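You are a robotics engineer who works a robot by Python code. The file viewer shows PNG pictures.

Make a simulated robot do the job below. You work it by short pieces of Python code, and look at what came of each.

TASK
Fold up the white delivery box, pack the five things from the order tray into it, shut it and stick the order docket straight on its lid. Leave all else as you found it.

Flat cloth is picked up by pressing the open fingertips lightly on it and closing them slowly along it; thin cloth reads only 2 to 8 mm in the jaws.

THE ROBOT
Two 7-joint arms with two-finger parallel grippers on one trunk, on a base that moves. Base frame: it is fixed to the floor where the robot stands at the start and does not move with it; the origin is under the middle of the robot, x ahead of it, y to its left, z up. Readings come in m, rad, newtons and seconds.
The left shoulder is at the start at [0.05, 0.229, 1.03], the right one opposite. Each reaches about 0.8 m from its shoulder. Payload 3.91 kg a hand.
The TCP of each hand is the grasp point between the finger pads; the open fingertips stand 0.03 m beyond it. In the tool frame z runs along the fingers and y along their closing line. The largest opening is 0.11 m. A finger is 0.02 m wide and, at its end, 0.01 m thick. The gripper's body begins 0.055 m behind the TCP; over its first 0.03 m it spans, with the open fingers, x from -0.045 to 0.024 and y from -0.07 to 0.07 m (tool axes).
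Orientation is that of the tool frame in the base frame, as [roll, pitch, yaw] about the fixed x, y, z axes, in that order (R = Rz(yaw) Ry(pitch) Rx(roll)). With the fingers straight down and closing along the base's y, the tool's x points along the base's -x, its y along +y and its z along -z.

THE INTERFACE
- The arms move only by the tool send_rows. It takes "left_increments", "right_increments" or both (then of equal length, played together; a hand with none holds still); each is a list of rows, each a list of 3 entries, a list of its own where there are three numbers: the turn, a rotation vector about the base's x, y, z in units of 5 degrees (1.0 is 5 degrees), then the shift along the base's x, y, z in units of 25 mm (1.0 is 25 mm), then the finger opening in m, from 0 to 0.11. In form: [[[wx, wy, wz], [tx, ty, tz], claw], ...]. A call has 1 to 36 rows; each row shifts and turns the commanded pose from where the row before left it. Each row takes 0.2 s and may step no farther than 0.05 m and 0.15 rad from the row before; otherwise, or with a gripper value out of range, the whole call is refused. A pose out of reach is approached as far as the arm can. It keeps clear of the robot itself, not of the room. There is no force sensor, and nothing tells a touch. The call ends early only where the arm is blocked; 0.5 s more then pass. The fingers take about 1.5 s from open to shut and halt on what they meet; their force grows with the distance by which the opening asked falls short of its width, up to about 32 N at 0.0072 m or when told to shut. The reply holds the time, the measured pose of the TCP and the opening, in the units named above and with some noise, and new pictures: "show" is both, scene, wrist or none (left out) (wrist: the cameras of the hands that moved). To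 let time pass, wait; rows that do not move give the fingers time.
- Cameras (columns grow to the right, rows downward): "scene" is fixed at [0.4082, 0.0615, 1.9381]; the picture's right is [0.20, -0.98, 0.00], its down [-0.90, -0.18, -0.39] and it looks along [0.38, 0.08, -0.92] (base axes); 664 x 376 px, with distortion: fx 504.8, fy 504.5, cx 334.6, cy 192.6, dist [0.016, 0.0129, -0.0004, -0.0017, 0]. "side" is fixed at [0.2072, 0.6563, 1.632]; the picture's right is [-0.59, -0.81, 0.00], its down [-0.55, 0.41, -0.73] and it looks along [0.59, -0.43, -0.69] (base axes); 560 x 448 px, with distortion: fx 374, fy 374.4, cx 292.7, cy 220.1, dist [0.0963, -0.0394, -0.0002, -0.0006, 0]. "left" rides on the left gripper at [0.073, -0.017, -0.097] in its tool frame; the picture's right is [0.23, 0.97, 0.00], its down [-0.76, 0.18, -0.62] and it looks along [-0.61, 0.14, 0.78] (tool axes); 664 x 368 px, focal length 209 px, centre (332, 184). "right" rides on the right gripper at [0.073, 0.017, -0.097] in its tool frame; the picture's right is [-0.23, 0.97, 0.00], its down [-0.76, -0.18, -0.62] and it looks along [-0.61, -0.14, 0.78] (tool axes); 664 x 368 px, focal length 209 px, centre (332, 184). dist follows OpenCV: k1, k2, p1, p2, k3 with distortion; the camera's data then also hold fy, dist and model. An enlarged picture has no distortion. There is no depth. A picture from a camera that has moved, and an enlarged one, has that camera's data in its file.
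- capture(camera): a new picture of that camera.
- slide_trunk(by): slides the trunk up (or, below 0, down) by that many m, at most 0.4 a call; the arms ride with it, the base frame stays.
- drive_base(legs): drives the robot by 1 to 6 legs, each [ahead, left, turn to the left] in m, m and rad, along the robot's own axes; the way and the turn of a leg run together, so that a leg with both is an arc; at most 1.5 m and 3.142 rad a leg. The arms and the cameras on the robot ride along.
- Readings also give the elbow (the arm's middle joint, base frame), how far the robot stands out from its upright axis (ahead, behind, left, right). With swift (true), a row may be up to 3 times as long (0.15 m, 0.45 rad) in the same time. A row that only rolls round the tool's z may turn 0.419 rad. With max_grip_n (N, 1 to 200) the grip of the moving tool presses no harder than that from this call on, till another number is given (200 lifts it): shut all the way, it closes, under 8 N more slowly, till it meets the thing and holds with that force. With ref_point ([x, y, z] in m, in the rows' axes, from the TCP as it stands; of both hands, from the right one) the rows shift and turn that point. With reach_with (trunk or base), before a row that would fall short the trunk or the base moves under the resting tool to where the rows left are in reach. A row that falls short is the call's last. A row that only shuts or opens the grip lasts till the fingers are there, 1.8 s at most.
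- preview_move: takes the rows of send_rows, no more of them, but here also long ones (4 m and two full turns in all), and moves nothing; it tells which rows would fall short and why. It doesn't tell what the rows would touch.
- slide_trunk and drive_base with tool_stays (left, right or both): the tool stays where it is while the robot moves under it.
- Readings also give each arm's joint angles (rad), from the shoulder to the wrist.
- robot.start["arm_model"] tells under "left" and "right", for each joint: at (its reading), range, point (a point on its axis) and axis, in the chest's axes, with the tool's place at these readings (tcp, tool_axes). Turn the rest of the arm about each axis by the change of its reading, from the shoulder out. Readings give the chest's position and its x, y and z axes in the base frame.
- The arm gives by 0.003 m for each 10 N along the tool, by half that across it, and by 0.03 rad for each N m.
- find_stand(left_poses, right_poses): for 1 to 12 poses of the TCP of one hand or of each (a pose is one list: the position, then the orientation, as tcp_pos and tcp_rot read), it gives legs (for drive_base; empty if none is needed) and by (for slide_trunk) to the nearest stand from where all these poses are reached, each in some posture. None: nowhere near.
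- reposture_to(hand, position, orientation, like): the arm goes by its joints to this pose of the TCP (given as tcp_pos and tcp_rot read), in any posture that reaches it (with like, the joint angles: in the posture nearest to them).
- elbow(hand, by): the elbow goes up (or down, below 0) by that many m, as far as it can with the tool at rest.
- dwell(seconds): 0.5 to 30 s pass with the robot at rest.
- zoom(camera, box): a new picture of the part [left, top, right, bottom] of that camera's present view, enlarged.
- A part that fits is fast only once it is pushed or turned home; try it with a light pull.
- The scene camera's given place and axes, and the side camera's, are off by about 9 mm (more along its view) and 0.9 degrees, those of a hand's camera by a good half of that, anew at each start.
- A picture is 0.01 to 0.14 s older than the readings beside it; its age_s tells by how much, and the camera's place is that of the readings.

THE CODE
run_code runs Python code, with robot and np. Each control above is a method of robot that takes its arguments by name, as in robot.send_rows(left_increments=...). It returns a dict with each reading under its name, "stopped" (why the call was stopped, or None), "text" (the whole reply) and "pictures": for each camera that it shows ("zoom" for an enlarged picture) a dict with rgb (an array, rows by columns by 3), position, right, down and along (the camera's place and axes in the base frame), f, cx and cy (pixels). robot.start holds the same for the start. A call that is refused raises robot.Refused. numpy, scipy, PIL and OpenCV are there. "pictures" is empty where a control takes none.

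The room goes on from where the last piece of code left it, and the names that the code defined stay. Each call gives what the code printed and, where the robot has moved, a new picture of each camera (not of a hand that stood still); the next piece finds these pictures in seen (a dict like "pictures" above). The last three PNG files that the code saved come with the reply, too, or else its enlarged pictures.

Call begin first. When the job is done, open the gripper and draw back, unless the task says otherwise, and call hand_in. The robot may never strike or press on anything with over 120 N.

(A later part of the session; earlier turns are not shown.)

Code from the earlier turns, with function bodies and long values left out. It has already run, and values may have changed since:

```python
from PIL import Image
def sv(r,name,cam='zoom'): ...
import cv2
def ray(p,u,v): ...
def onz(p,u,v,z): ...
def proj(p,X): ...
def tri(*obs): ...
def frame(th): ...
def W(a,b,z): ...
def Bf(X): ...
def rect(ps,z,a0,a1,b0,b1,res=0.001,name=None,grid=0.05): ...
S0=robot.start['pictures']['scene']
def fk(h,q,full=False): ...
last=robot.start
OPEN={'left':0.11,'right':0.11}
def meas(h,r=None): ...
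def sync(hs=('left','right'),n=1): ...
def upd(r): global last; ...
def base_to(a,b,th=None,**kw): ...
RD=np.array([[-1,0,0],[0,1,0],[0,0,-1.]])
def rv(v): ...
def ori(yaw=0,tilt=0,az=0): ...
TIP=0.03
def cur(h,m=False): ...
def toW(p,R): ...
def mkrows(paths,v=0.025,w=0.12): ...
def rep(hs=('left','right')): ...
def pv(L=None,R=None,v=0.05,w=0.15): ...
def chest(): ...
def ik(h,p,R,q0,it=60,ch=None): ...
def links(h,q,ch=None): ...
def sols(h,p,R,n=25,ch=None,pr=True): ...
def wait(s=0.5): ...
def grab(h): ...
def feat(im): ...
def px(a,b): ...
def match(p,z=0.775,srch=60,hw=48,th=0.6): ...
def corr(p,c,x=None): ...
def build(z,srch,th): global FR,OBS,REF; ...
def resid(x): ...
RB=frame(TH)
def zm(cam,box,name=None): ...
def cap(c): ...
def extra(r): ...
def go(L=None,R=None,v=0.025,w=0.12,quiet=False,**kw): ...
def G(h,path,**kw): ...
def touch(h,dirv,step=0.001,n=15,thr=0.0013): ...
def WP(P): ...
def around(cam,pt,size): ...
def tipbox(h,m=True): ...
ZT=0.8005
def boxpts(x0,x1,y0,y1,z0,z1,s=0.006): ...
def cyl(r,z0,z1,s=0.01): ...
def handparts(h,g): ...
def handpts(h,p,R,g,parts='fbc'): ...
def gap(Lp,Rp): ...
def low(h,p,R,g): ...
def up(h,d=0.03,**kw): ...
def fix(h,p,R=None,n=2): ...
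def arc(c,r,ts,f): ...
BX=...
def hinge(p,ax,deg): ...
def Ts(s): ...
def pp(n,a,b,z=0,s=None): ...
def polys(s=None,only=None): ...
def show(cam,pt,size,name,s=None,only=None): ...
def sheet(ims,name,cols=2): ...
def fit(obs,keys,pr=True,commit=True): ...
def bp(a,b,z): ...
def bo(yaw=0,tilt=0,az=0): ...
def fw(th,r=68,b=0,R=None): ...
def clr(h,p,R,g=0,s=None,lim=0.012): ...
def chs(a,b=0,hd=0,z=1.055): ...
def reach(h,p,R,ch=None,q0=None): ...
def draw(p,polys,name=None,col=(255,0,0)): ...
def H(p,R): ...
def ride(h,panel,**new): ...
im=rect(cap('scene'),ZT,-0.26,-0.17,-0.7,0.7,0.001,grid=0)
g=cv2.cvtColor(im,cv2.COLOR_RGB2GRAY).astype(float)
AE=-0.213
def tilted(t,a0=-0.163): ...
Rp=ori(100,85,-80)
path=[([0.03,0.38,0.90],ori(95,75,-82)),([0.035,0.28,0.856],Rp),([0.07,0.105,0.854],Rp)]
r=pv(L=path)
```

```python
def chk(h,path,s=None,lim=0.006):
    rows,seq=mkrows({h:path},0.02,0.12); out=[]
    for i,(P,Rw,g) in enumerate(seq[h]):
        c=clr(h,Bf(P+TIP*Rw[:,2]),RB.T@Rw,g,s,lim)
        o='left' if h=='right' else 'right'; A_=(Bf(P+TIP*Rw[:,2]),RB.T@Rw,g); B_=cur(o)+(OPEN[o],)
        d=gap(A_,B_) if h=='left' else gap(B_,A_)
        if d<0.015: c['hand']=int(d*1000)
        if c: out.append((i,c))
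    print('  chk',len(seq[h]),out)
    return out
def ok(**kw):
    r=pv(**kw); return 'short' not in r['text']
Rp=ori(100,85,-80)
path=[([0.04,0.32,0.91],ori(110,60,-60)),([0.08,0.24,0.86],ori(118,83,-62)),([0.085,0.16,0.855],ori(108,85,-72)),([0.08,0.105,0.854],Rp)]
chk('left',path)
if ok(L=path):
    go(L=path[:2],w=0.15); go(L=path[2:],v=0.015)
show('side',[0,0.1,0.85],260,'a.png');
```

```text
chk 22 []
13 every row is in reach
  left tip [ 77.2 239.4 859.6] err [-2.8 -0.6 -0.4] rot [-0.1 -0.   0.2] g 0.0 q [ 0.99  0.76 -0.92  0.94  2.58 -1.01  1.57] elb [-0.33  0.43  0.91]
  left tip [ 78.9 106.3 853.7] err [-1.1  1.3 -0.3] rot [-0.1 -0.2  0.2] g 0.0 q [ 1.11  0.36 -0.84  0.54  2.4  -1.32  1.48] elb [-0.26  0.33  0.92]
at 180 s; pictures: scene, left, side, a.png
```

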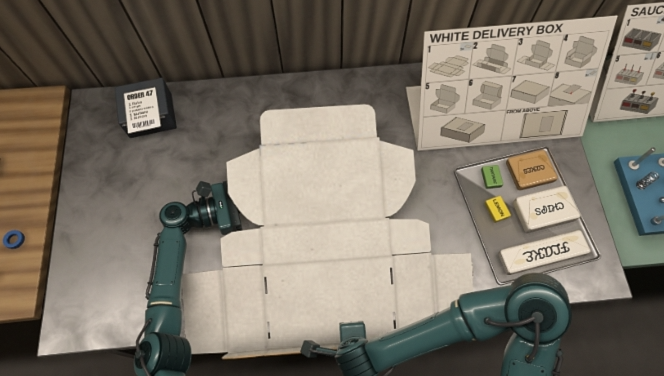

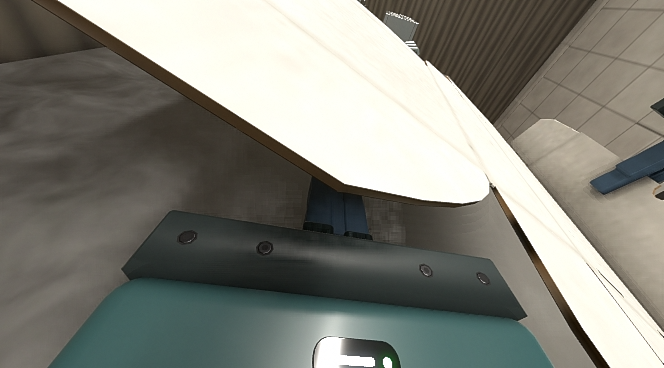

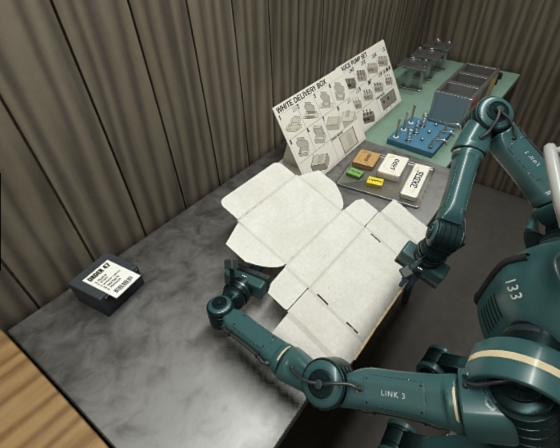

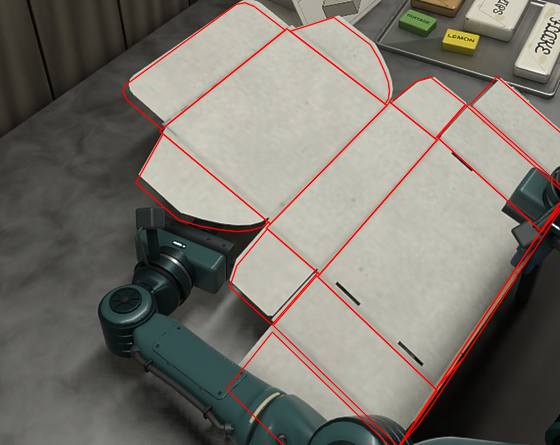

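```python
path=[ride('right','F',F=90+0.45*t,**tilted(t)) for t in (20,15,10,6)]
go(R=path,v=0.005,w=0.03)
BX.update(F=92.7,B=12,lid=3,**tilted(6))
show('side',[0,0.05,0.85],300,'a.png'); show('scene',[-0.02,0,0.85],380,'b.png');
```

```text
right tip [-257.2  -35.8  841.5] err [-3.9 -0.8 -0.9] rot [-0.4  0.1 -0.8] g 2.6 q [ 2.09  0.34 -1.95  2.14 -1.3   1.17  0.11] elb [-0.27 -0.31  1.18]
at 182 s; pictures: scene, right, side, a.png, b.png
```

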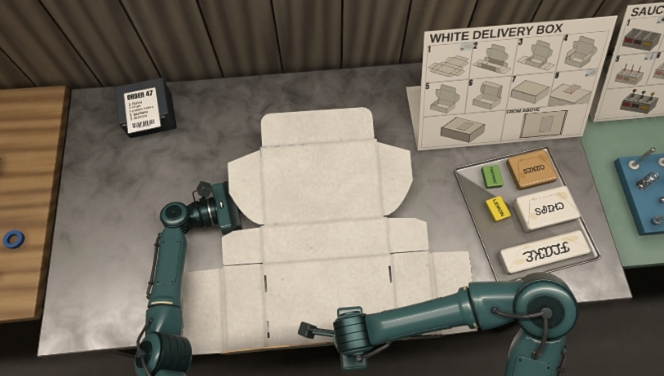

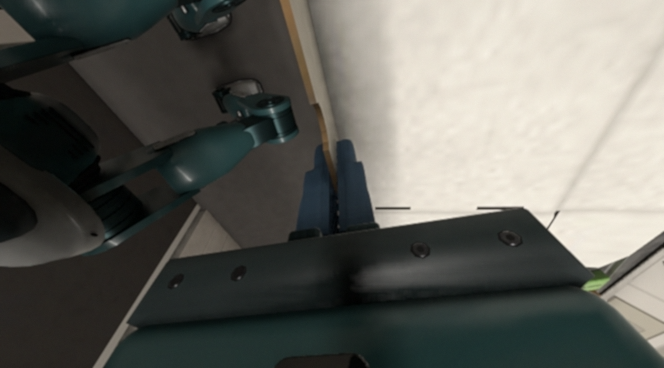

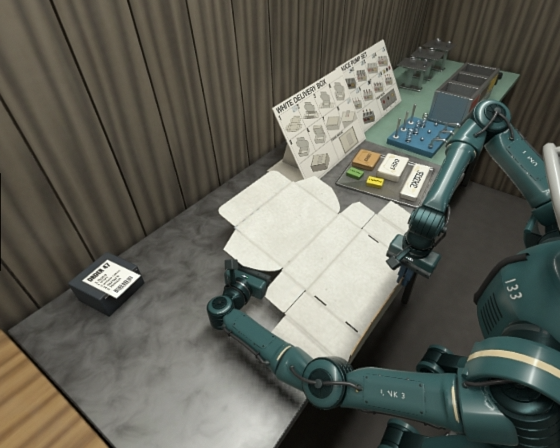

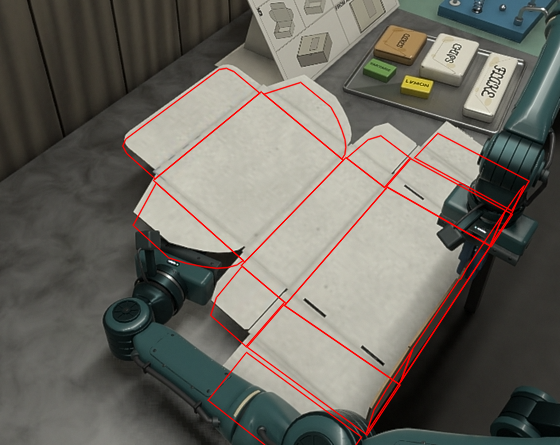

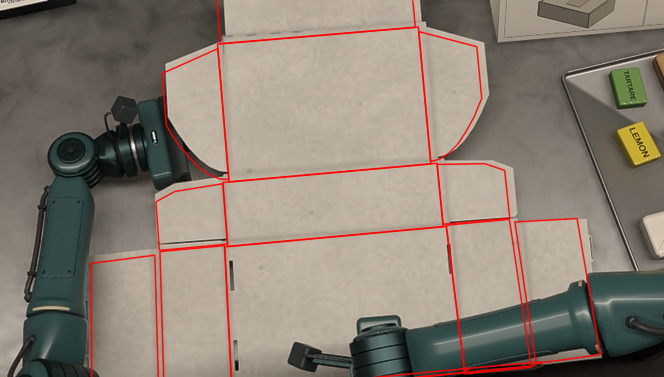

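```python
go(R=[(None,None,0.012)]); wait(1)
show('side',[0,0.05,0.85],300,'a.png'); show('scene',[-0.02,0,0.85],380,'b.png');
```

```text
right tip [-254.9  -34.2  840.6] err [-1.6  0.8 -1.8] rot [ 0.1  0.2 -0.4] g 11.7 q [ 2.08  0.34 -1.95  2.14 -1.3   1.17  0.1 ] elb [-0.26 -0.31  1.17]
at 184 s; pictures: scene, right, side, a.png, b.png
```

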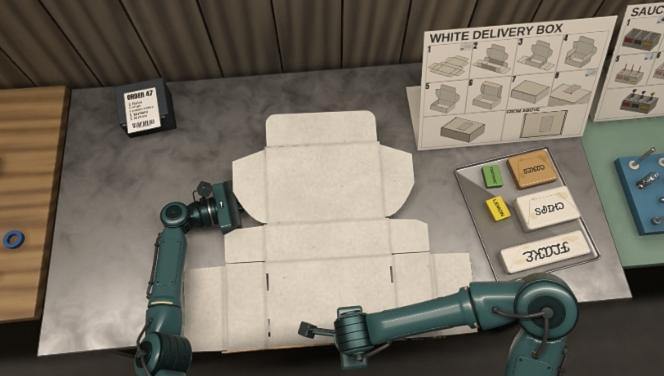

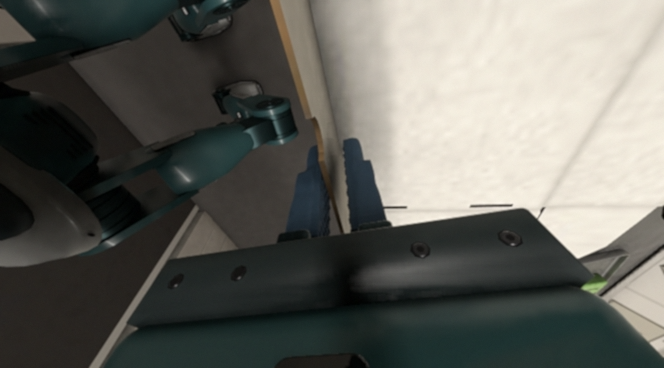

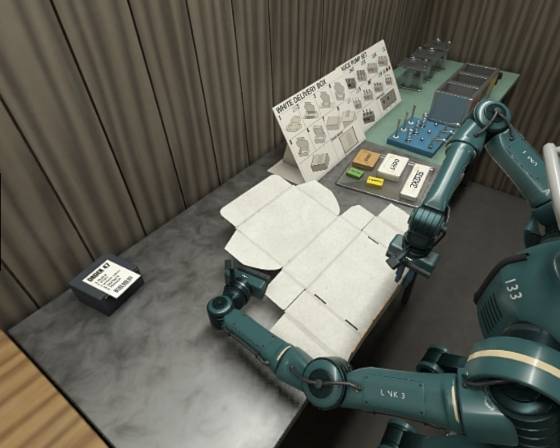

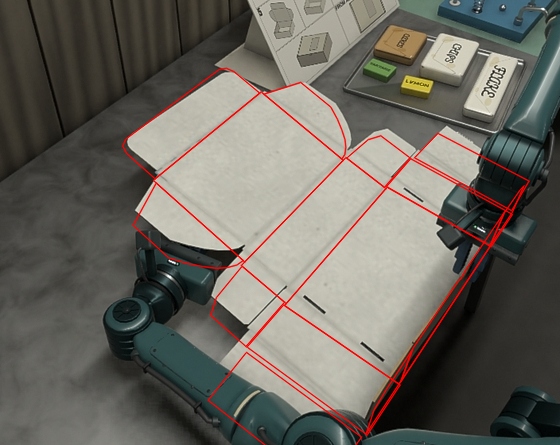

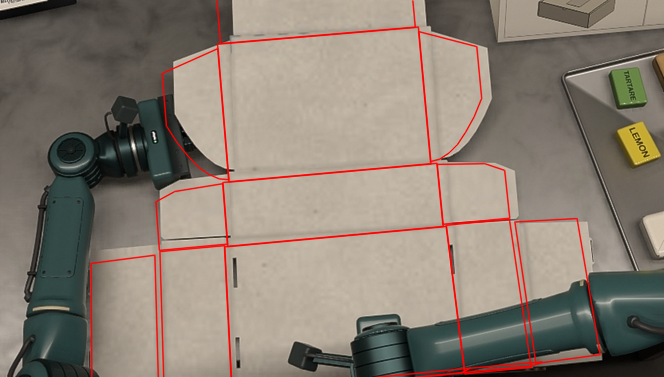

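```python
go(R=[(None,None,0.04)]); wait(1)
P1=zm('side',[200,150,460,400],'a.png'); P2=zm('scene',[170,100,490,376],'b.png')
```

```text
right tip [-254.8  -34.5  840.5] err [-1.5  0.5 -1.9] rot [ 0.1  0.1 -0.1] g 39.6 q [ 2.08  0.34 -1.95  2.14 -1.3   1.17  0.1 ] elb [-0.26 -0.31  1.17]
at 186 s; pictures: scene, right, side, a.png, b.png
```

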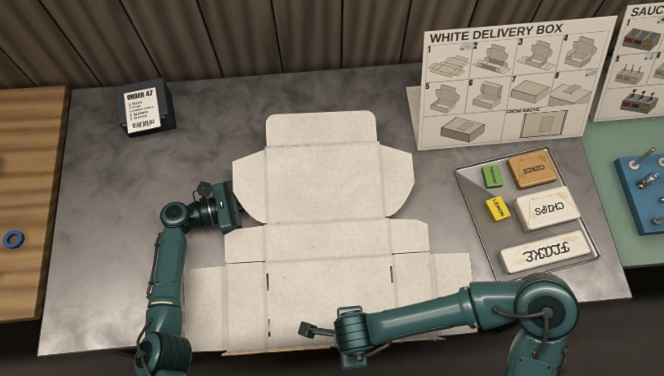

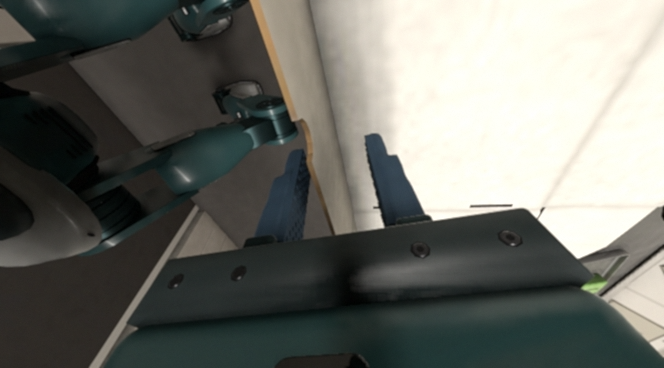

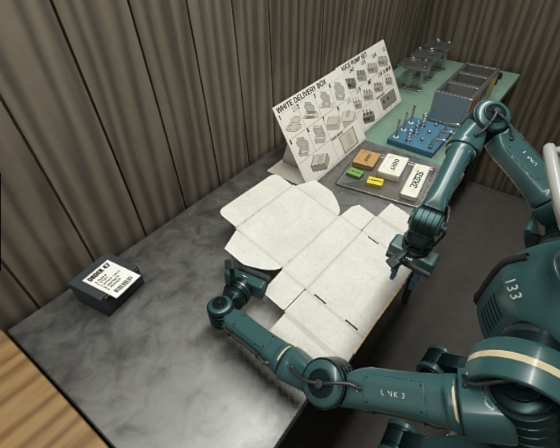

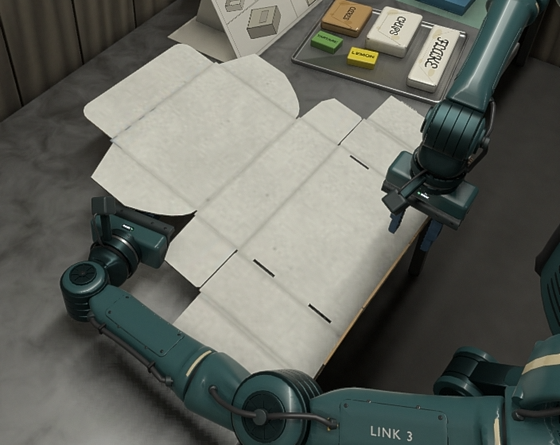

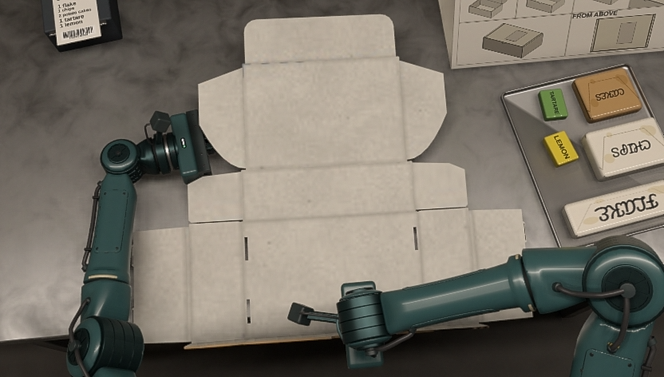

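```python
go(R=[(None,None,0.08)]); go(R=[([-0.26,-0.035,0.93],),([-0.16,0.0,0.92],ori(-3),0.11),([-0.165,0.005,0.86],)],v=0.02,w=0.15)
P1=zm('side',[200,150,460,400],'a.png'); P2=zm('scene',[170,100,490,376],'b.png')
BX.update(pitch=-14,B=0,lid=0)
fit([(P2,525,209,'iR',85.5,-313),(P2,415.5,239,'base',48,-136),(P2,247,249,'base',48,136),(P2,249,311,'base',-48,136),(P2,399,57,'lid',352,-131),(P2,244,66,'lid',352,131),(P2,244,168,'lid',175,131),(P2,409,160,'lid',175,-131),
(P1,264,268,'base',48,136),(P1,319.5,313.5,'base',-48,136),(P1,359,162,'base',48,-136),(P1,391,96,'iR',85.5,-313),(P1,195,212,'lid',175,131),(P1,299,118,'lid',175,-131),(P1,110,143,'lid',352,131)],['a','b','z','yaw','pitch','roll','B','lid'])
```

```text
right tip [-254.8  -34.5  840.4] err [-1.5  0.5 -2. ] rot [ 0.1  0.1 -0.1] g 79.9 q [ 2.08  0.34 -1.95  2.14 -1.3   1.17  0.1 ] elb [-0.27 -0.32  1.17]
  right tip [-167.3    5.3  859.8] err [-2.3  0.3 -0.2] rot [ 0.1 -0.1  0. ] g 110.0 q [ 1.84  0.25 -1.73  1.7  -1.32  1.45 -1.68] elb [-0.24 -0.29  1.11]
{'a': -0.1628, 'b': -0.0064, 'z': 0.0172, 'yaw': -1.9866, 'pitch': -11.181, 'roll': 0.5566, 'B': 4.7399, 'lid': -5.1483} res mm [-5.4 -0.   0.5 -0.8 -0.2 -1.  -0.3 -1.2 -0.6  1.  -0.3 -1.   5.   2.2 -3.3  0.8 -1.   1.7 -0.7 -0.4  1.8 -0.8  1.4 -1.8  4.2 -1.9 -3.3 -0.5  1.7 -0. ]
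at 191 s; pictures: scene, right, side, a.png, b.png
```

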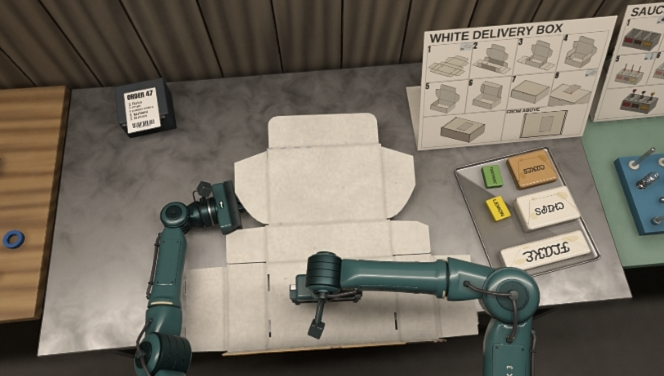

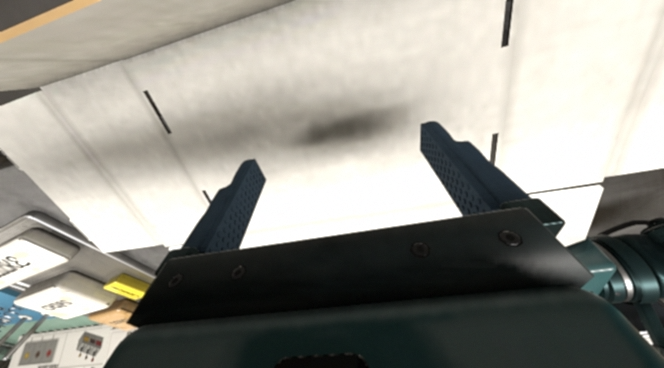

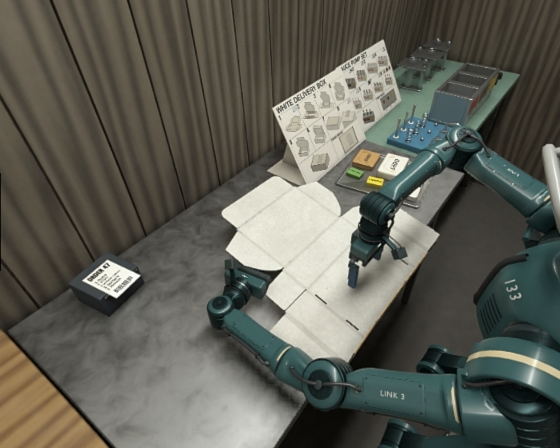

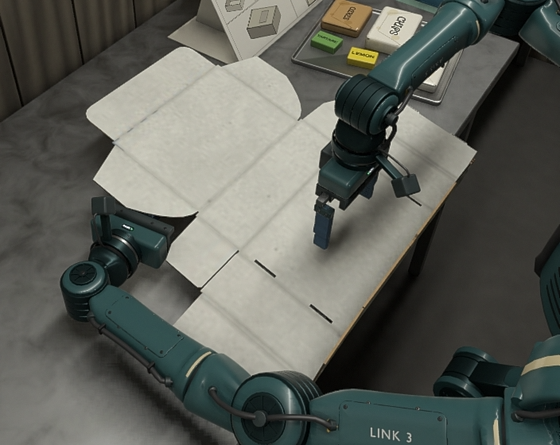

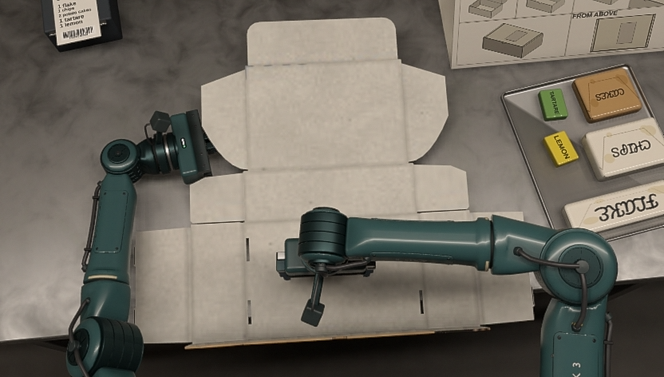

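```python
go(R=[([-0.165,0.005,0.825],),([-0.163,0.005,0.796],)],v=0.006); rep(['left'])
BX.update(a=-0.163,b=-0.010,z=0,yaw=-3,pitch=0,roll=0,B=20,lid=9,F=94)
P1=zm('side',[200,150,460,400]); P2=zm('scene',[170,100,490,376]); draw(P1,polys(),'a.png'); draw(P2,polys(),'b.png'); draw(cap('left'),polys(),'c.png');
```

```text
right tip [-164.4    6.5  804.1] err [-1.4  1.5  8.1] rot [ 0.1 -0.6 -0.1] g 109.9 q [ 1.76  0.23 -1.82  1.7  -1.42  1.35 -1.66] elb [-0.23 -0.28  1.09]
  left tip [ 77.5 104.  852.5] err [-2.5 -1.  -1.5] rot [-0.3 -0.3  0.2] g 0.0 q [ 1.11  0.36 -0.84  0.55  2.4  -1.32  1.48] elb [-0.26  0.33  0.91]
at 194 s; pictures: scene, right, side, a.png, b.png, c.png
```

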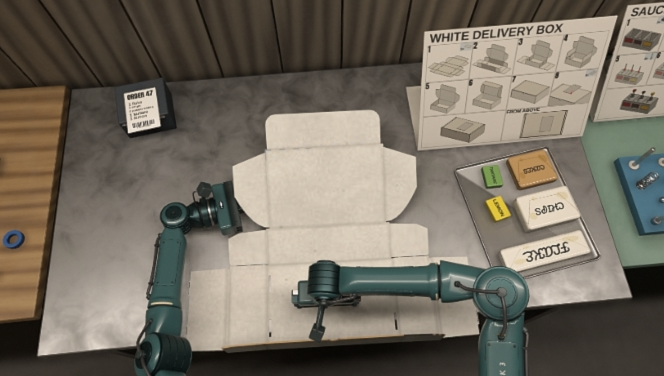

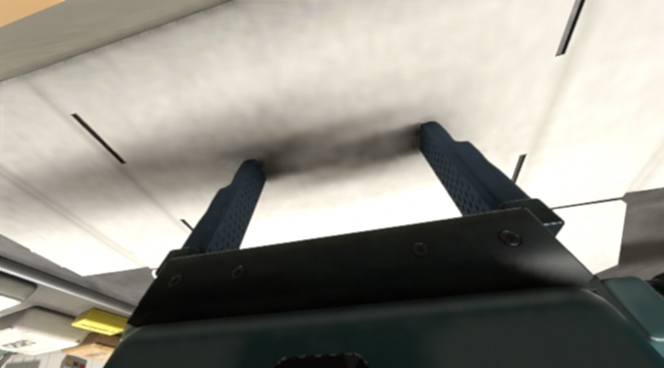

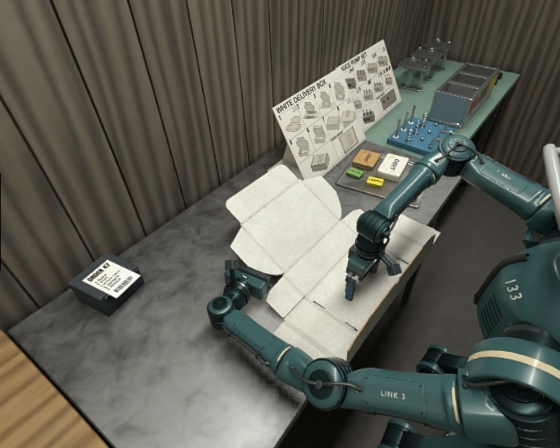

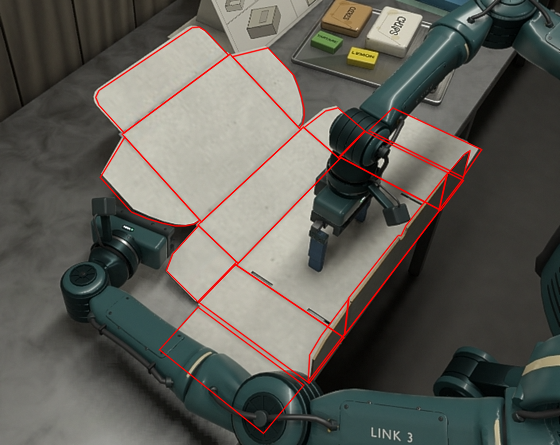

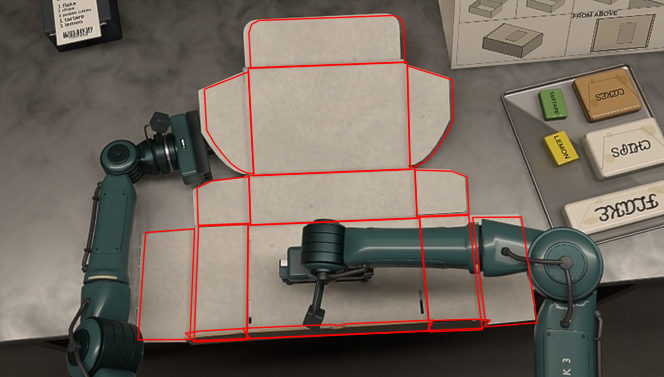

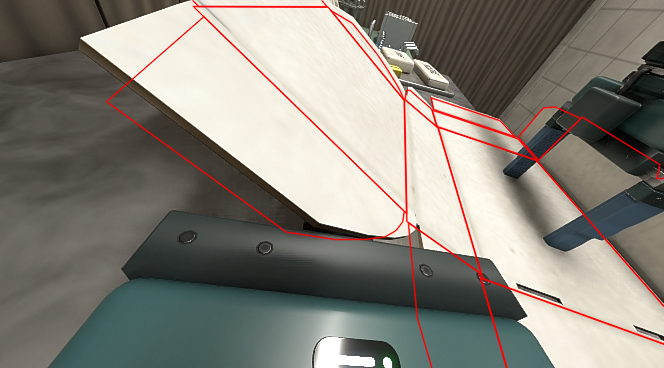

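```python
BX.update(b=-0.008,yaw=-2.5,B=20,lid=12)
def peg(B,fl,la=235,lb=112,sk=8,ti=8,roll=0):
    T=Ts(dict(BX,B=B,lid=fl))['lid']; Rl=T[:3,:3]
    R=Rl@ori(90+sk,90+ti,-90+sk)@rv([0,0,np.radians(roll)])
    C=(T@[la/1000,lb/1000,-0.0013,1])[:3]
    return (C-0.0105*Rl[:,2],R)
plan=[(24,12,240,110,8,-4),(32,16,238,110,6,2),(42,19,232,112,4,6),(52,17,224,112,2,10),(62,15,216,114,0,12),(72,14,212,114,0,12),(80,14,210,114,0,12),(86,14,210,114,0,12)]
q=np.array(last['left_joint angles'])
for pl in plan:
    p=peg(*pl); s=dict(BX,B=pl[0],lid=pl[1]); rr=reach('left',*p,q0=q); q=rr[1]
    print(pl[0],np.round(p[0],3),clr('left',*p,0,s,0.008),clr('right',*cur('right'),0.11,s,0.02),round(gap(p+(0,),cur('right')+(0.11,)),3),rr)
ok(L=[peg(*pl) for pl in plan])
```

```text
24 [0.069 0.092 0.865] {'f:lid': 1, 'f:wL': 0, 'b:eBL': 2, 'b:wL': 2, 'low': -2} {'f:base': 1} 0.16 ('e 0 m 0.36', array([ 1.13,  0.27, -0.74,  0.39,  2.39, -1.46,  0.79]), array([-0.25,  0.3 ,  0.92]))
32 [0.054 0.093 0.886] {'f:lid': 2, 'f:wL': 2, 'b:eBL': 1, 'b:wL': 3, 'low': 2} {'f:base': 1} 0.16 ('e 3 m 0.06', array([ 1.25,  0.17, -0.72,  0.09,  2.4 , -1.69,  0.5 ]), array([-0.23,  0.27,  0.95]))
42 [0.033 0.096 0.902] {'f:lid': 2, 'f:wL': 4, 'b:eBL': 2, 'b:wL': 3} {'f:base': 1} 0.141 ('e 0 m 0.13', array([ 1.25,  0.19, -0.72,  0.17,  2.4 , -1.77,  0.32]), array([-0.23,  0.28,  0.95]))
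52 [0.013 0.096 0.91 ] {'f:lid': 2, 'f:wL': 5, 'b:eBL': 6, 'b:wL': 3} {'f:base': 1} 0.125 ('e 0 m 0.21', array([ 1.21,  0.25, -0.72,  0.33,  2.4 , -1.8 ,  0.25]), array([-0.24,  0.29,  0.94]))
62 [-0.008  0.099  0.913] {'f:lid': 2, 'f:wL': 5, 'b:wL': 6} {'f:base': 1} 0.111 ('e 0 m 0.25', array([ 1.14,  0.33, -0.72,  0.56,  2.39, -1.76,  0.21]), array([-0.25,  0.32,  0.92]))
72 [-0.027  0.1    0.918] {'f:lid': 2, 'f:wL': 5, 'b:eBL': 8, 'b:wL': 6} {'f:base': 1} 0.097 ('e 0 m 0.33', array([ 1.05,  0.42, -0.69,  0.81,  2.39, -1.68,  0.15]), array([-0.27,  0.34,  0.9 ]))
80 [-0.044  0.101  0.92 ] {'f:lid': 2, 'f:wL': 5, 'b:eBL': 8, 'b:wL': 6} {'f:base': 1} 0.085 ('e 0 m 0.38', array([ 1.  ,  0.47, -0.67,  0.96,  2.37, -1.62,  0.07]), array([-0.28,  0.36,  0.89]))
86 [-0.056  0.101  0.922] {'f:lid': 2, 'f:wL': 5, 'b:eBL': 8, 'b:wL': 6} {'f:base': 1} 0.073 ('e 0 m 0.42', array([ 0.96,  0.51, -0.65,  1.07,  2.36, -1.59,  0.01]), array([-0.29,  0.37,  0.89]))
16 every row is in reach
at 194 s; pictures: scene, side
```

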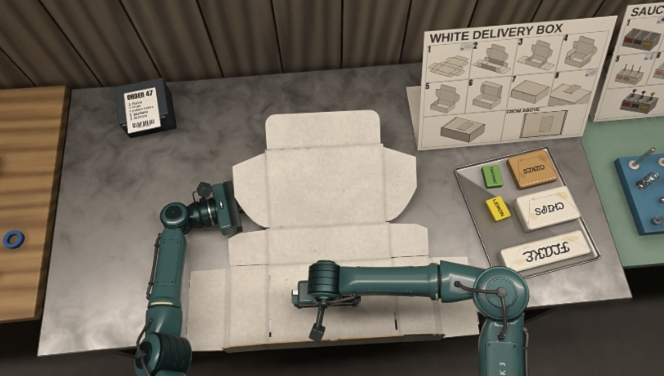

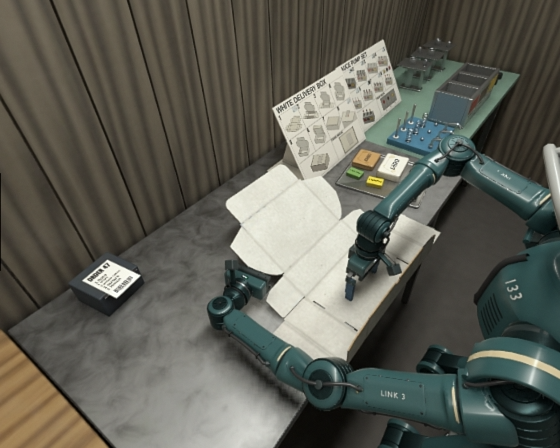

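```python
plan=[(40,18,232,114,10,0),(52,17,224,114,7,8),(62,15,216,115,4,12),(72,14,212,115,2,12),(80,14,210,115,0,12),(88,14,210,115,0,12)]
path=[peg(*pl) for pl in plan]
rows,seq=mkrows({'left':path[:2]},0.01,0.1)
print([int(1000*low('left',Bf(P+TIP*Rw[:,2]),RB.T@Rw,0)) for P,Rw,g in seq['left']])
if ok(L=path):
    go(L=path[:3],v=0.01,w=0.08); rep(['right'])
    BX.update(B=62,lid=15)
P1=zm('side',[200,130,460,380]); P2=zm('scene',[170,100,490,376]); draw(P1,polys(),'a.png'); draw(P2,polys(),'b.png');
```

```text
[8, 7, 7, 6, 6, 6, 7, 6, 5, 5, 5, 7, 10, 13]
15 every row is in reach
  left tip [ -7.6  99.3 919.3] err [-0.2 -1.1  6. ] rot [-0.3 -0.2  0.6] g 0.0 q [ 1.08  0.32 -0.61  0.61  2.37 -1.74  0.22] elb [-0.26  0.32  0.91]
  right tip [-166.2    6.3  802.5] err [-3.2  1.3  6.5] rot [ 0.  -0.1  0.4] g 109.9 q [ 1.76  0.23 -1.82  1.7  -1.41  1.35 -1.68] elb [-0.23 -0.28  1.09]
at 198 s; pictures: scene, left, side, a.png, b.png
```

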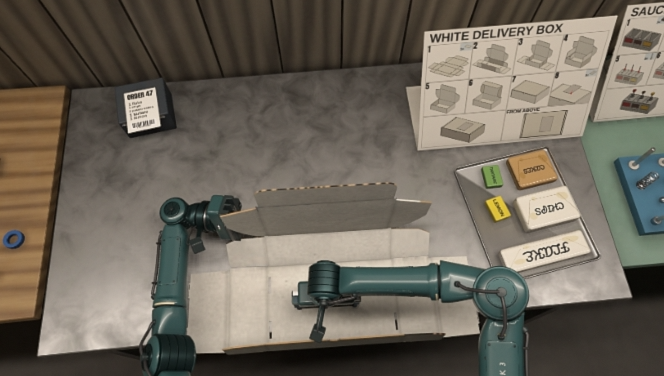

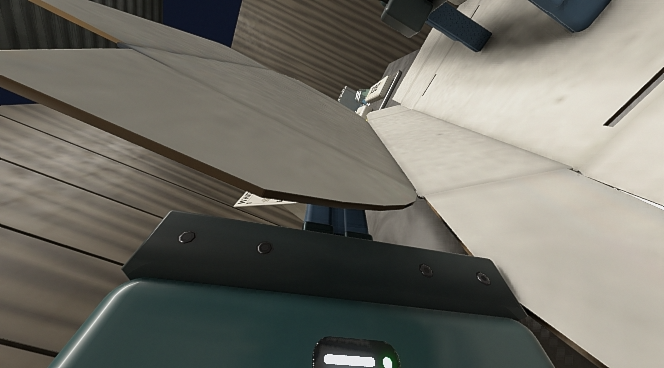

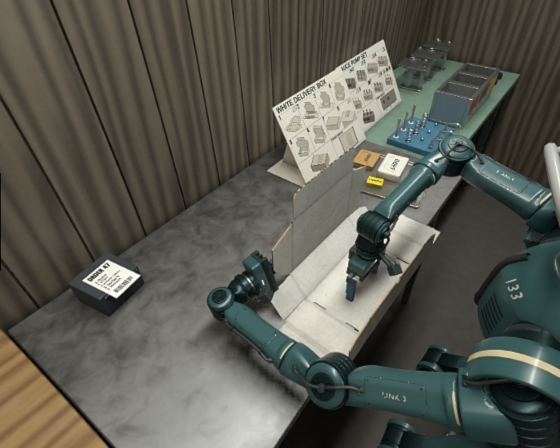

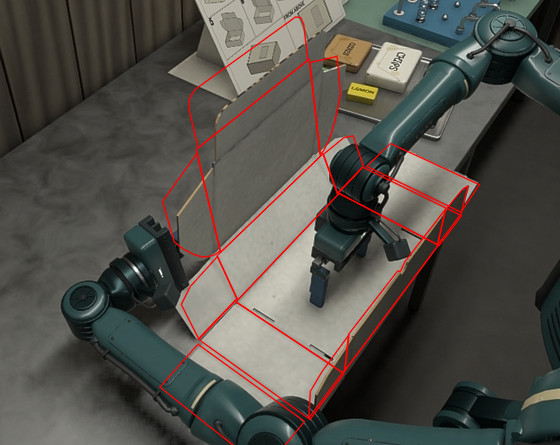

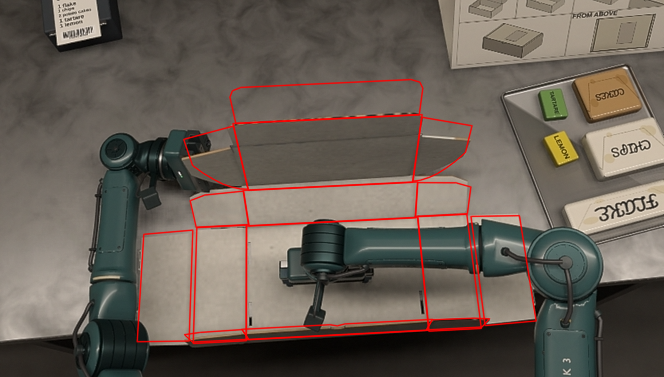

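```python
P1=zm('side',[260,130,400,330],'a.png'); P2=zm('scene',[210,160,450,290],'b.png')
```

```text
at 198 s; pictures: a.png, b.png
```

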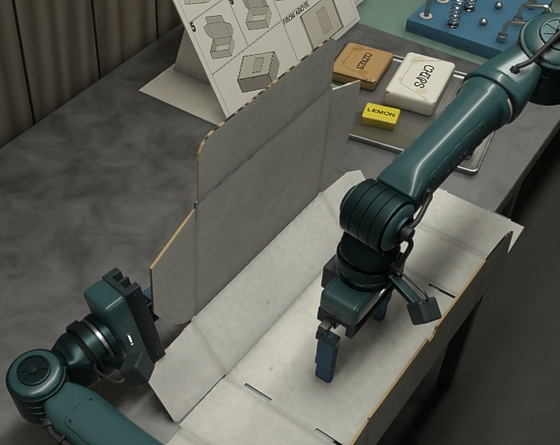

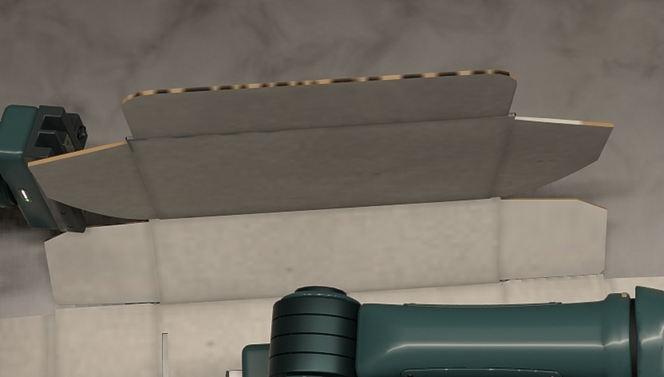

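```python
fit([(P1,258,392,'base',48,136),(P1,196,203,'lid',352,131),(P1,151,267,'wL',320,205),(P1,149,383,'eBL',156,226),(P1,359,83,'wR',320,-205),(P1,524,226,'iR',-85.5,-313),
(P2,126,139,'lid',352,131),(P2,514,115,'lid',352,-131),(P2,28,163,'wL',320,205),(P2,613,125,'wR',320,-205),(P2,45,242,'eBL',156,226),(P2,607,209,'eBR',156,-226),(P2,164.5,333,'base',66,136),(P2,500,198,'B',173,-139),(P2,149,220,'B',173,139)],['a','b','yaw','B','lid','wL','eBL'])
```

```text
{'a': -0.165, 'b': -0.0074, 'yaw': -1.5177, 'B': 49.6427, 'lid': 41.0823, 'wL': 0.5768, 'eBL': -2.0488} res mm [ 0.5  1.3 -0.1  1.1 -0.9  1.  -0.7 -2.   1.1 -3.9 -0.6  2.4  1.2  0.2 -0.3 -0.2 -0.1  0.2  0.3 -0.  -0.7  0.6 -0.6 -0.7  0.7  1.4 -0.9 -0.8  1.1 -0.4]
at 198 s; pictures: none, as the robot has not moved
```

```python
Rp=bo(0)@RD.T@rv([0,-np.pi/2,0])@ori(90+3,90+12,-90+3)   # as peg() for an upright lid
def peg2(a,z,lb=115,R=None): return (bp(a,lb,z),Rp if R is None else R)
print(Rp, frame(np.radians(BX['yaw'])).T@(cur('left')[0]-bp(0,0,0)))
path=[peg2(153,100),peg2(143,88),peg2(128,87),peg2(115,87),peg2(103,87)]
for p,B in zip(path,(50,60,72,81,90)): print(clr('left',*p,0,dict(BX,B=B,lid=90-B+8),0.008),reach('left',*p))
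if ok(L=path):
    go(L=path,v=0.008,w=0.06); rep(['right'])
    BX.update(B=90,lid=8)
P1=zm('side',[200,130,460,380]); P2=zm('scene',[170,100,490,376]); draw(P1,polys(),'a.png'); draw(P2,polys(),'b.png');
```

```text
[[-0.9723 -0.0014 -0.2337]
 [ 0.2335 -0.0523 -0.971 ]
 [-0.0109 -0.9986  0.0512]] [0.1546 0.1118 0.1128]
{'f:lid': 4, 'f:wL': 6, 'b:eBL': 6} ('e 0 m 0.23', array([ 1.09,  0.32, -0.62,  0.56,  2.3 , -1.77, -0.03]), array([-0.26,  0.31,  0.91]))
{'f:B': 7, 'f:lid': 3, 'f:wL': 5, 'b:eBL': 7} ('e 0 m 0.26', array([ 1.03,  0.35, -0.61,  0.65,  2.31, -1.75, -0.02]), array([-0.27,  0.32,  0.9 ]))
{'f:B': 3, 'f:lid': 3, 'f:eBL': 8, 'f:wL': 5, 'b:eBL': 6} ('e 0 m 0.31', array([ 0.96,  0.4 , -0.6 ,  0.81,  2.33, -1.69,  0.03]), array([-0.28,  0.34,  0.88]))
{'f:B': 2, 'f:lid': 2, 'f:eBL': 7, 'f:wL': 5, 'b:eBL': 5} ('e 0 m 0.35', array([ 0.9 ,  0.43, -0.58,  0.92,  2.34, -1.66,  0.06]), array([-0.29,  0.35,  0.87]))
{'f:B': 2, 'f:lid': 3, 'f:eBL': 7, 'f:wL': 5, 'b:eBL': 4} ('e 0 m 0.38', array([ 0.86,  0.46, -0.57,  1.01,  2.35, -1.63,  0.09]), array([-0.31,  0.36,  0.86]))
6 every row is in reach
  left tip [-55.  107.2 894.4] err [4.  2.4 6.9] rot [ 0.1 -0.6  1.1] g 0.0 q [ 0.87  0.48 -0.59  1.03  2.37 -1.6   0.09] elb [-0.3   0.37  0.87]
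  right tip [-168.     4.5  803.4] err [-5.  -0.5  7.4] rot [-0.   0.   0.2] g 109.9 q [ 1.76  0.24 -1.82  1.7  -1.41  1.35 -1.67] elb [-0.23 -0.28  1.08]
at 201 s; pictures: scene, left, side, a.png, b.png
```

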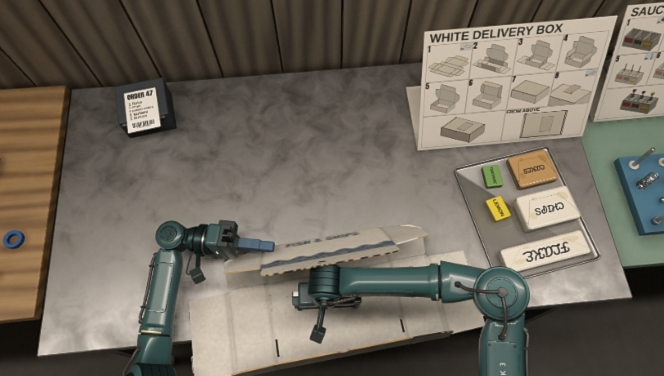

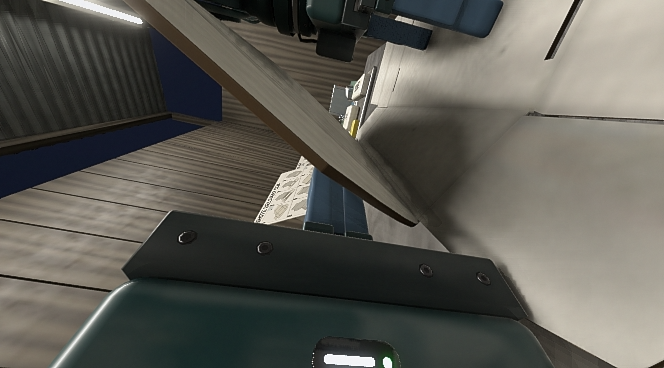

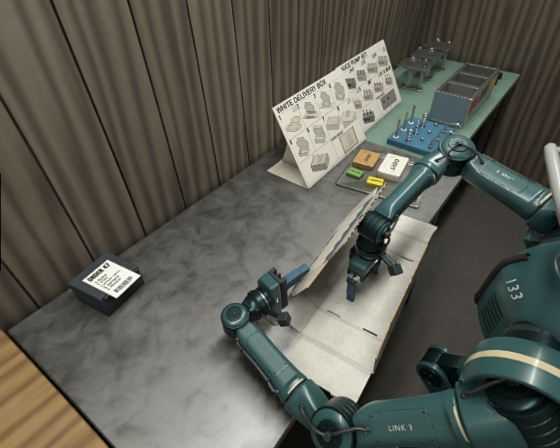

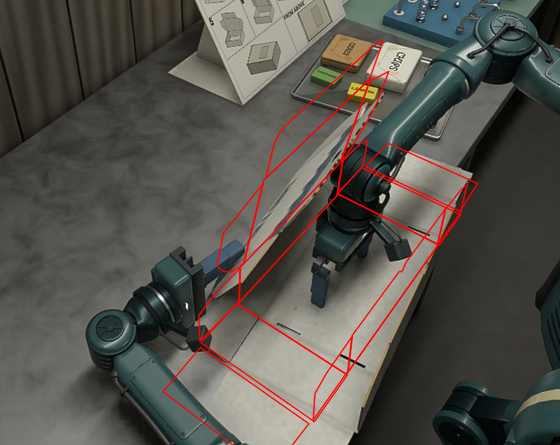

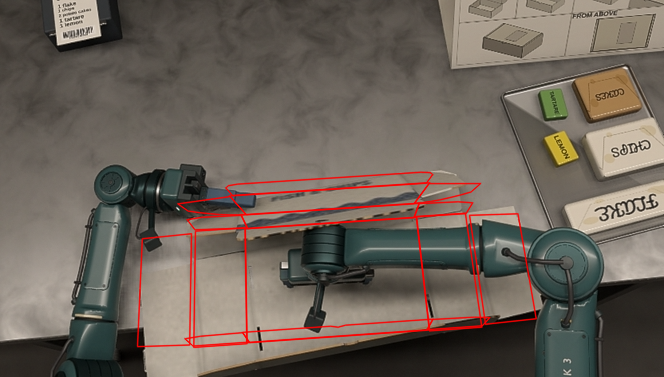

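```python
P1=zm('side',[260,170,450,410],'a.png'); P2=zm('scene',[180,200,490,376],'b.png'); P3=cap('right'); Image.fromarray(P3['rgb']).save('c.png'); print(last['chest position'])
```

```text
[0.216, 0.0071, 1.0348]
at 201 s; pictures: a.png, b.png, c.png
```

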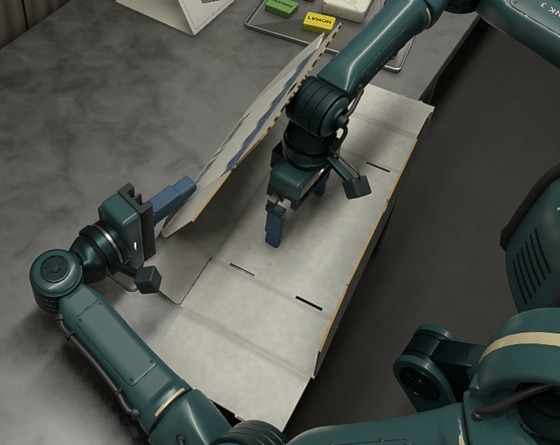

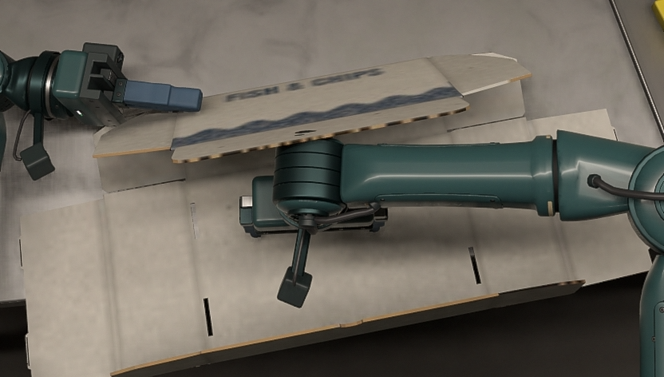

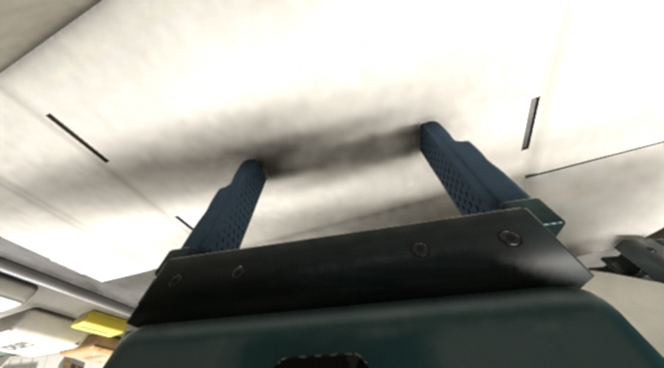

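```python
BX.update(yaw=7,a=-0.185,B=55,lid=55,wL=0,eBL=0)
fit([(P1,242.5,269.5,'base',48,136),(P1,309,303,'base',-48,136),(P1,378,167,'base',-48,-136),(P1,166,236,'wL',320,205),(P1,194,221,'lid',352,131),
(P2,208.5,317,'base',-48,136),(P2,475,265,'base',-48,-136),(P2,20,209,'iL',85.5,313),(P2,605,109,'iR',85.5,-313),(P2,94,156,'wL',320,205),(P2,531,76,'wR',320,-205),(P2,462,95,'lid',352,-131),(P3,531,123,'base',48,136),(P3,77,138,'base',-48,-136)],['a','b','yaw','B','lid'])
draw(P1,polys(),'a.png'); draw(P2,polys(),'b.png');
def loc(p): return frame(np.radians(BX['yaw'])).T@(np.array(p)-bp(0,0,0))*1000
print(loc(cur('left',True)[0]),loc(cur('right',True)[0]))
```

```text
{'a': -0.188, 'b': -0.013, 'yaw': 4.6311, 'B': -48.4837, 'lid': 151.1775} res mm [ -3.8   0.3  -4.8   0.6  -0.2   2.6   7.7  17.   17.  -32.2  -1.8  -1.8  -1.7   1.8   0.    5.4   2.    3.1  12.7  -5.7 -17.3   4.8 -15.2  -4.7  -3.8   3.6
   1.7  -2.4]
[142.3408 109.1538  93.9031] [21.386  15.9006  2.9   ]
at 201 s; pictures: a.png, b.png
```

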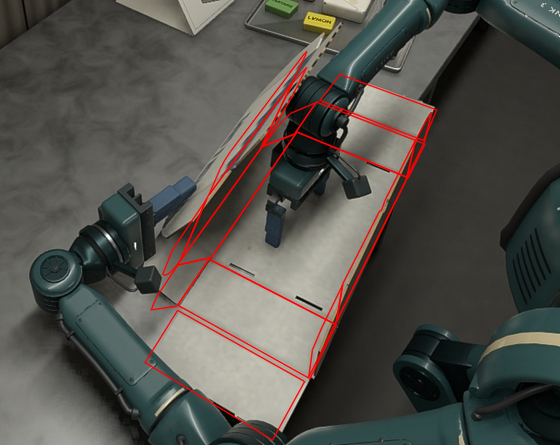

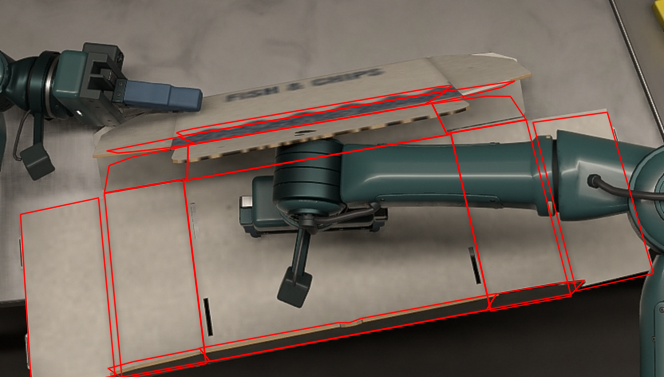

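```python
BX.update(B=55,lid=55)
fit([(P1,242.5,269.5,'base',48,136),(P1,309,303,'base',-48,136),(P1,378,167,'base',-48,-136),
(P2,208.5,317,'base',-48,136),(P2,475,265,'base',-48,-136),(P2,20,209,'iL',85.5,313),(P2,605,109,'iR',85.5,-313),(P3,531,123,'base',48,136),(P3,77,138,'base',-48,-136)],['a','b','yaw'])
fit([(P1,166,236,'wL',320,205),(P2,94,156,'wL',320,205),(P2,531,76,'wR',320,-205),(P2,462,95,'lid',352,-131)],['B','lid'],commit=False)
draw(P1,polys(),'a.png'); draw(P2,polys(),'b.png');
print(loc(cur('left',True)[0]),loc(cur('right',True)[0]))
```

```text
{'a': -0.1882, 'b': -0.0138, 'yaw': 4.9981} res mm [-2.6  0.5 -3.2  0.4 -0.4  1.6 -0.6 -0.7 -0.8  1.   0.4  7.7  1.7  1.3 -4.2  2.3  1.5 -1. ]
{'B': -7.2207, 'lid': 124.3736} res mm [15.6 -2.4  5.5 -6.1 -9.  -1.1 -7.8 -1.3]
[143.327  108.9814  93.9031] [21.7773 16.5049  2.9   ]
at 201 s; pictures: a.png, b.png
```

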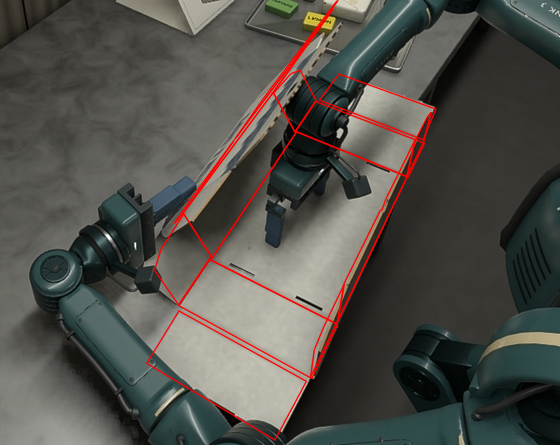

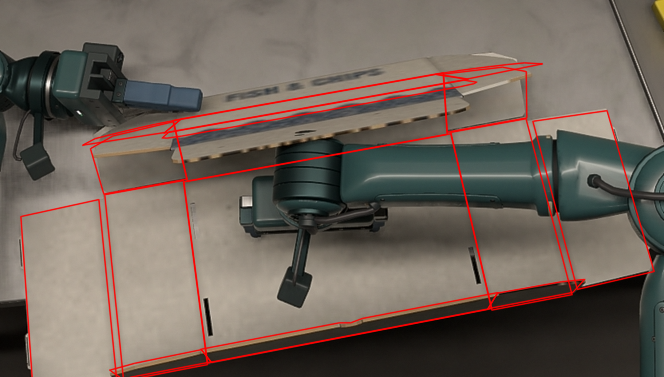

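```python
Rq=bo(98,86,-82)
path=[(bp(175,115,98),Rp),(bp(215,120,92),bo(98,90,-82)@rv([0,0,np.radians(0)])),(bp(250,130,70),Rq),(bp(245,235,80),bo(112,80,-68)),(bp(200,280,130),bo(110,65,-62))]
rows,seq=mkrows({'left':path},0.02,0.1)
print([int(1000*low('left',Bf(P+TIP*Rw[:,2]),RB.T@Rw,0)) for P,Rw,g in seq['left']])
if ok(L=path):
    go(L=path[:3],v=0.01,w=0.1); P0=zm('side',[200,130,460,380],'c.png')
    go(L=path[3:],v=0.012,w=0.1)
BX.update(B=8,lid=35)
P1=zm('side',[200,130,460,380]); P2=zm('scene',[170,100,490,376]); draw(P1,polys(),'a.png'); draw(P2,polys(),'b.png');
```

```text
[15, 20, 16, 12, 9, 7, 6, 6, 7, 9, 12, 15, 16, 17, 20, 24, 28, 33, 40, 34, 29, 24, 28, 31, 34, 38, 41, 45, 59, 74, 89, 104, 119]
18 every row is in reach
  left tip [ 48.3 137.  872.4] err [-1.1 -0.4  1.9] rot [-0.3 -0.   0. ] g 0.0 q [ 0.95  0.56 -0.75  0.94  2.4  -1.18  1.62] elb [-0.3   0.38  0.89]
  left tip [-15.3 282.1 931.2] err [-1.9 -0.5  0.7] rot [-0.2 -0.1  0.1] g 0.0 q [ 0.98  1.19 -0.82  1.57  2.19 -0.93  2.07] elb [-0.42  0.52  0.98]
at 210 s; pictures: scene, left, side, c.png, a.png, b.png
```

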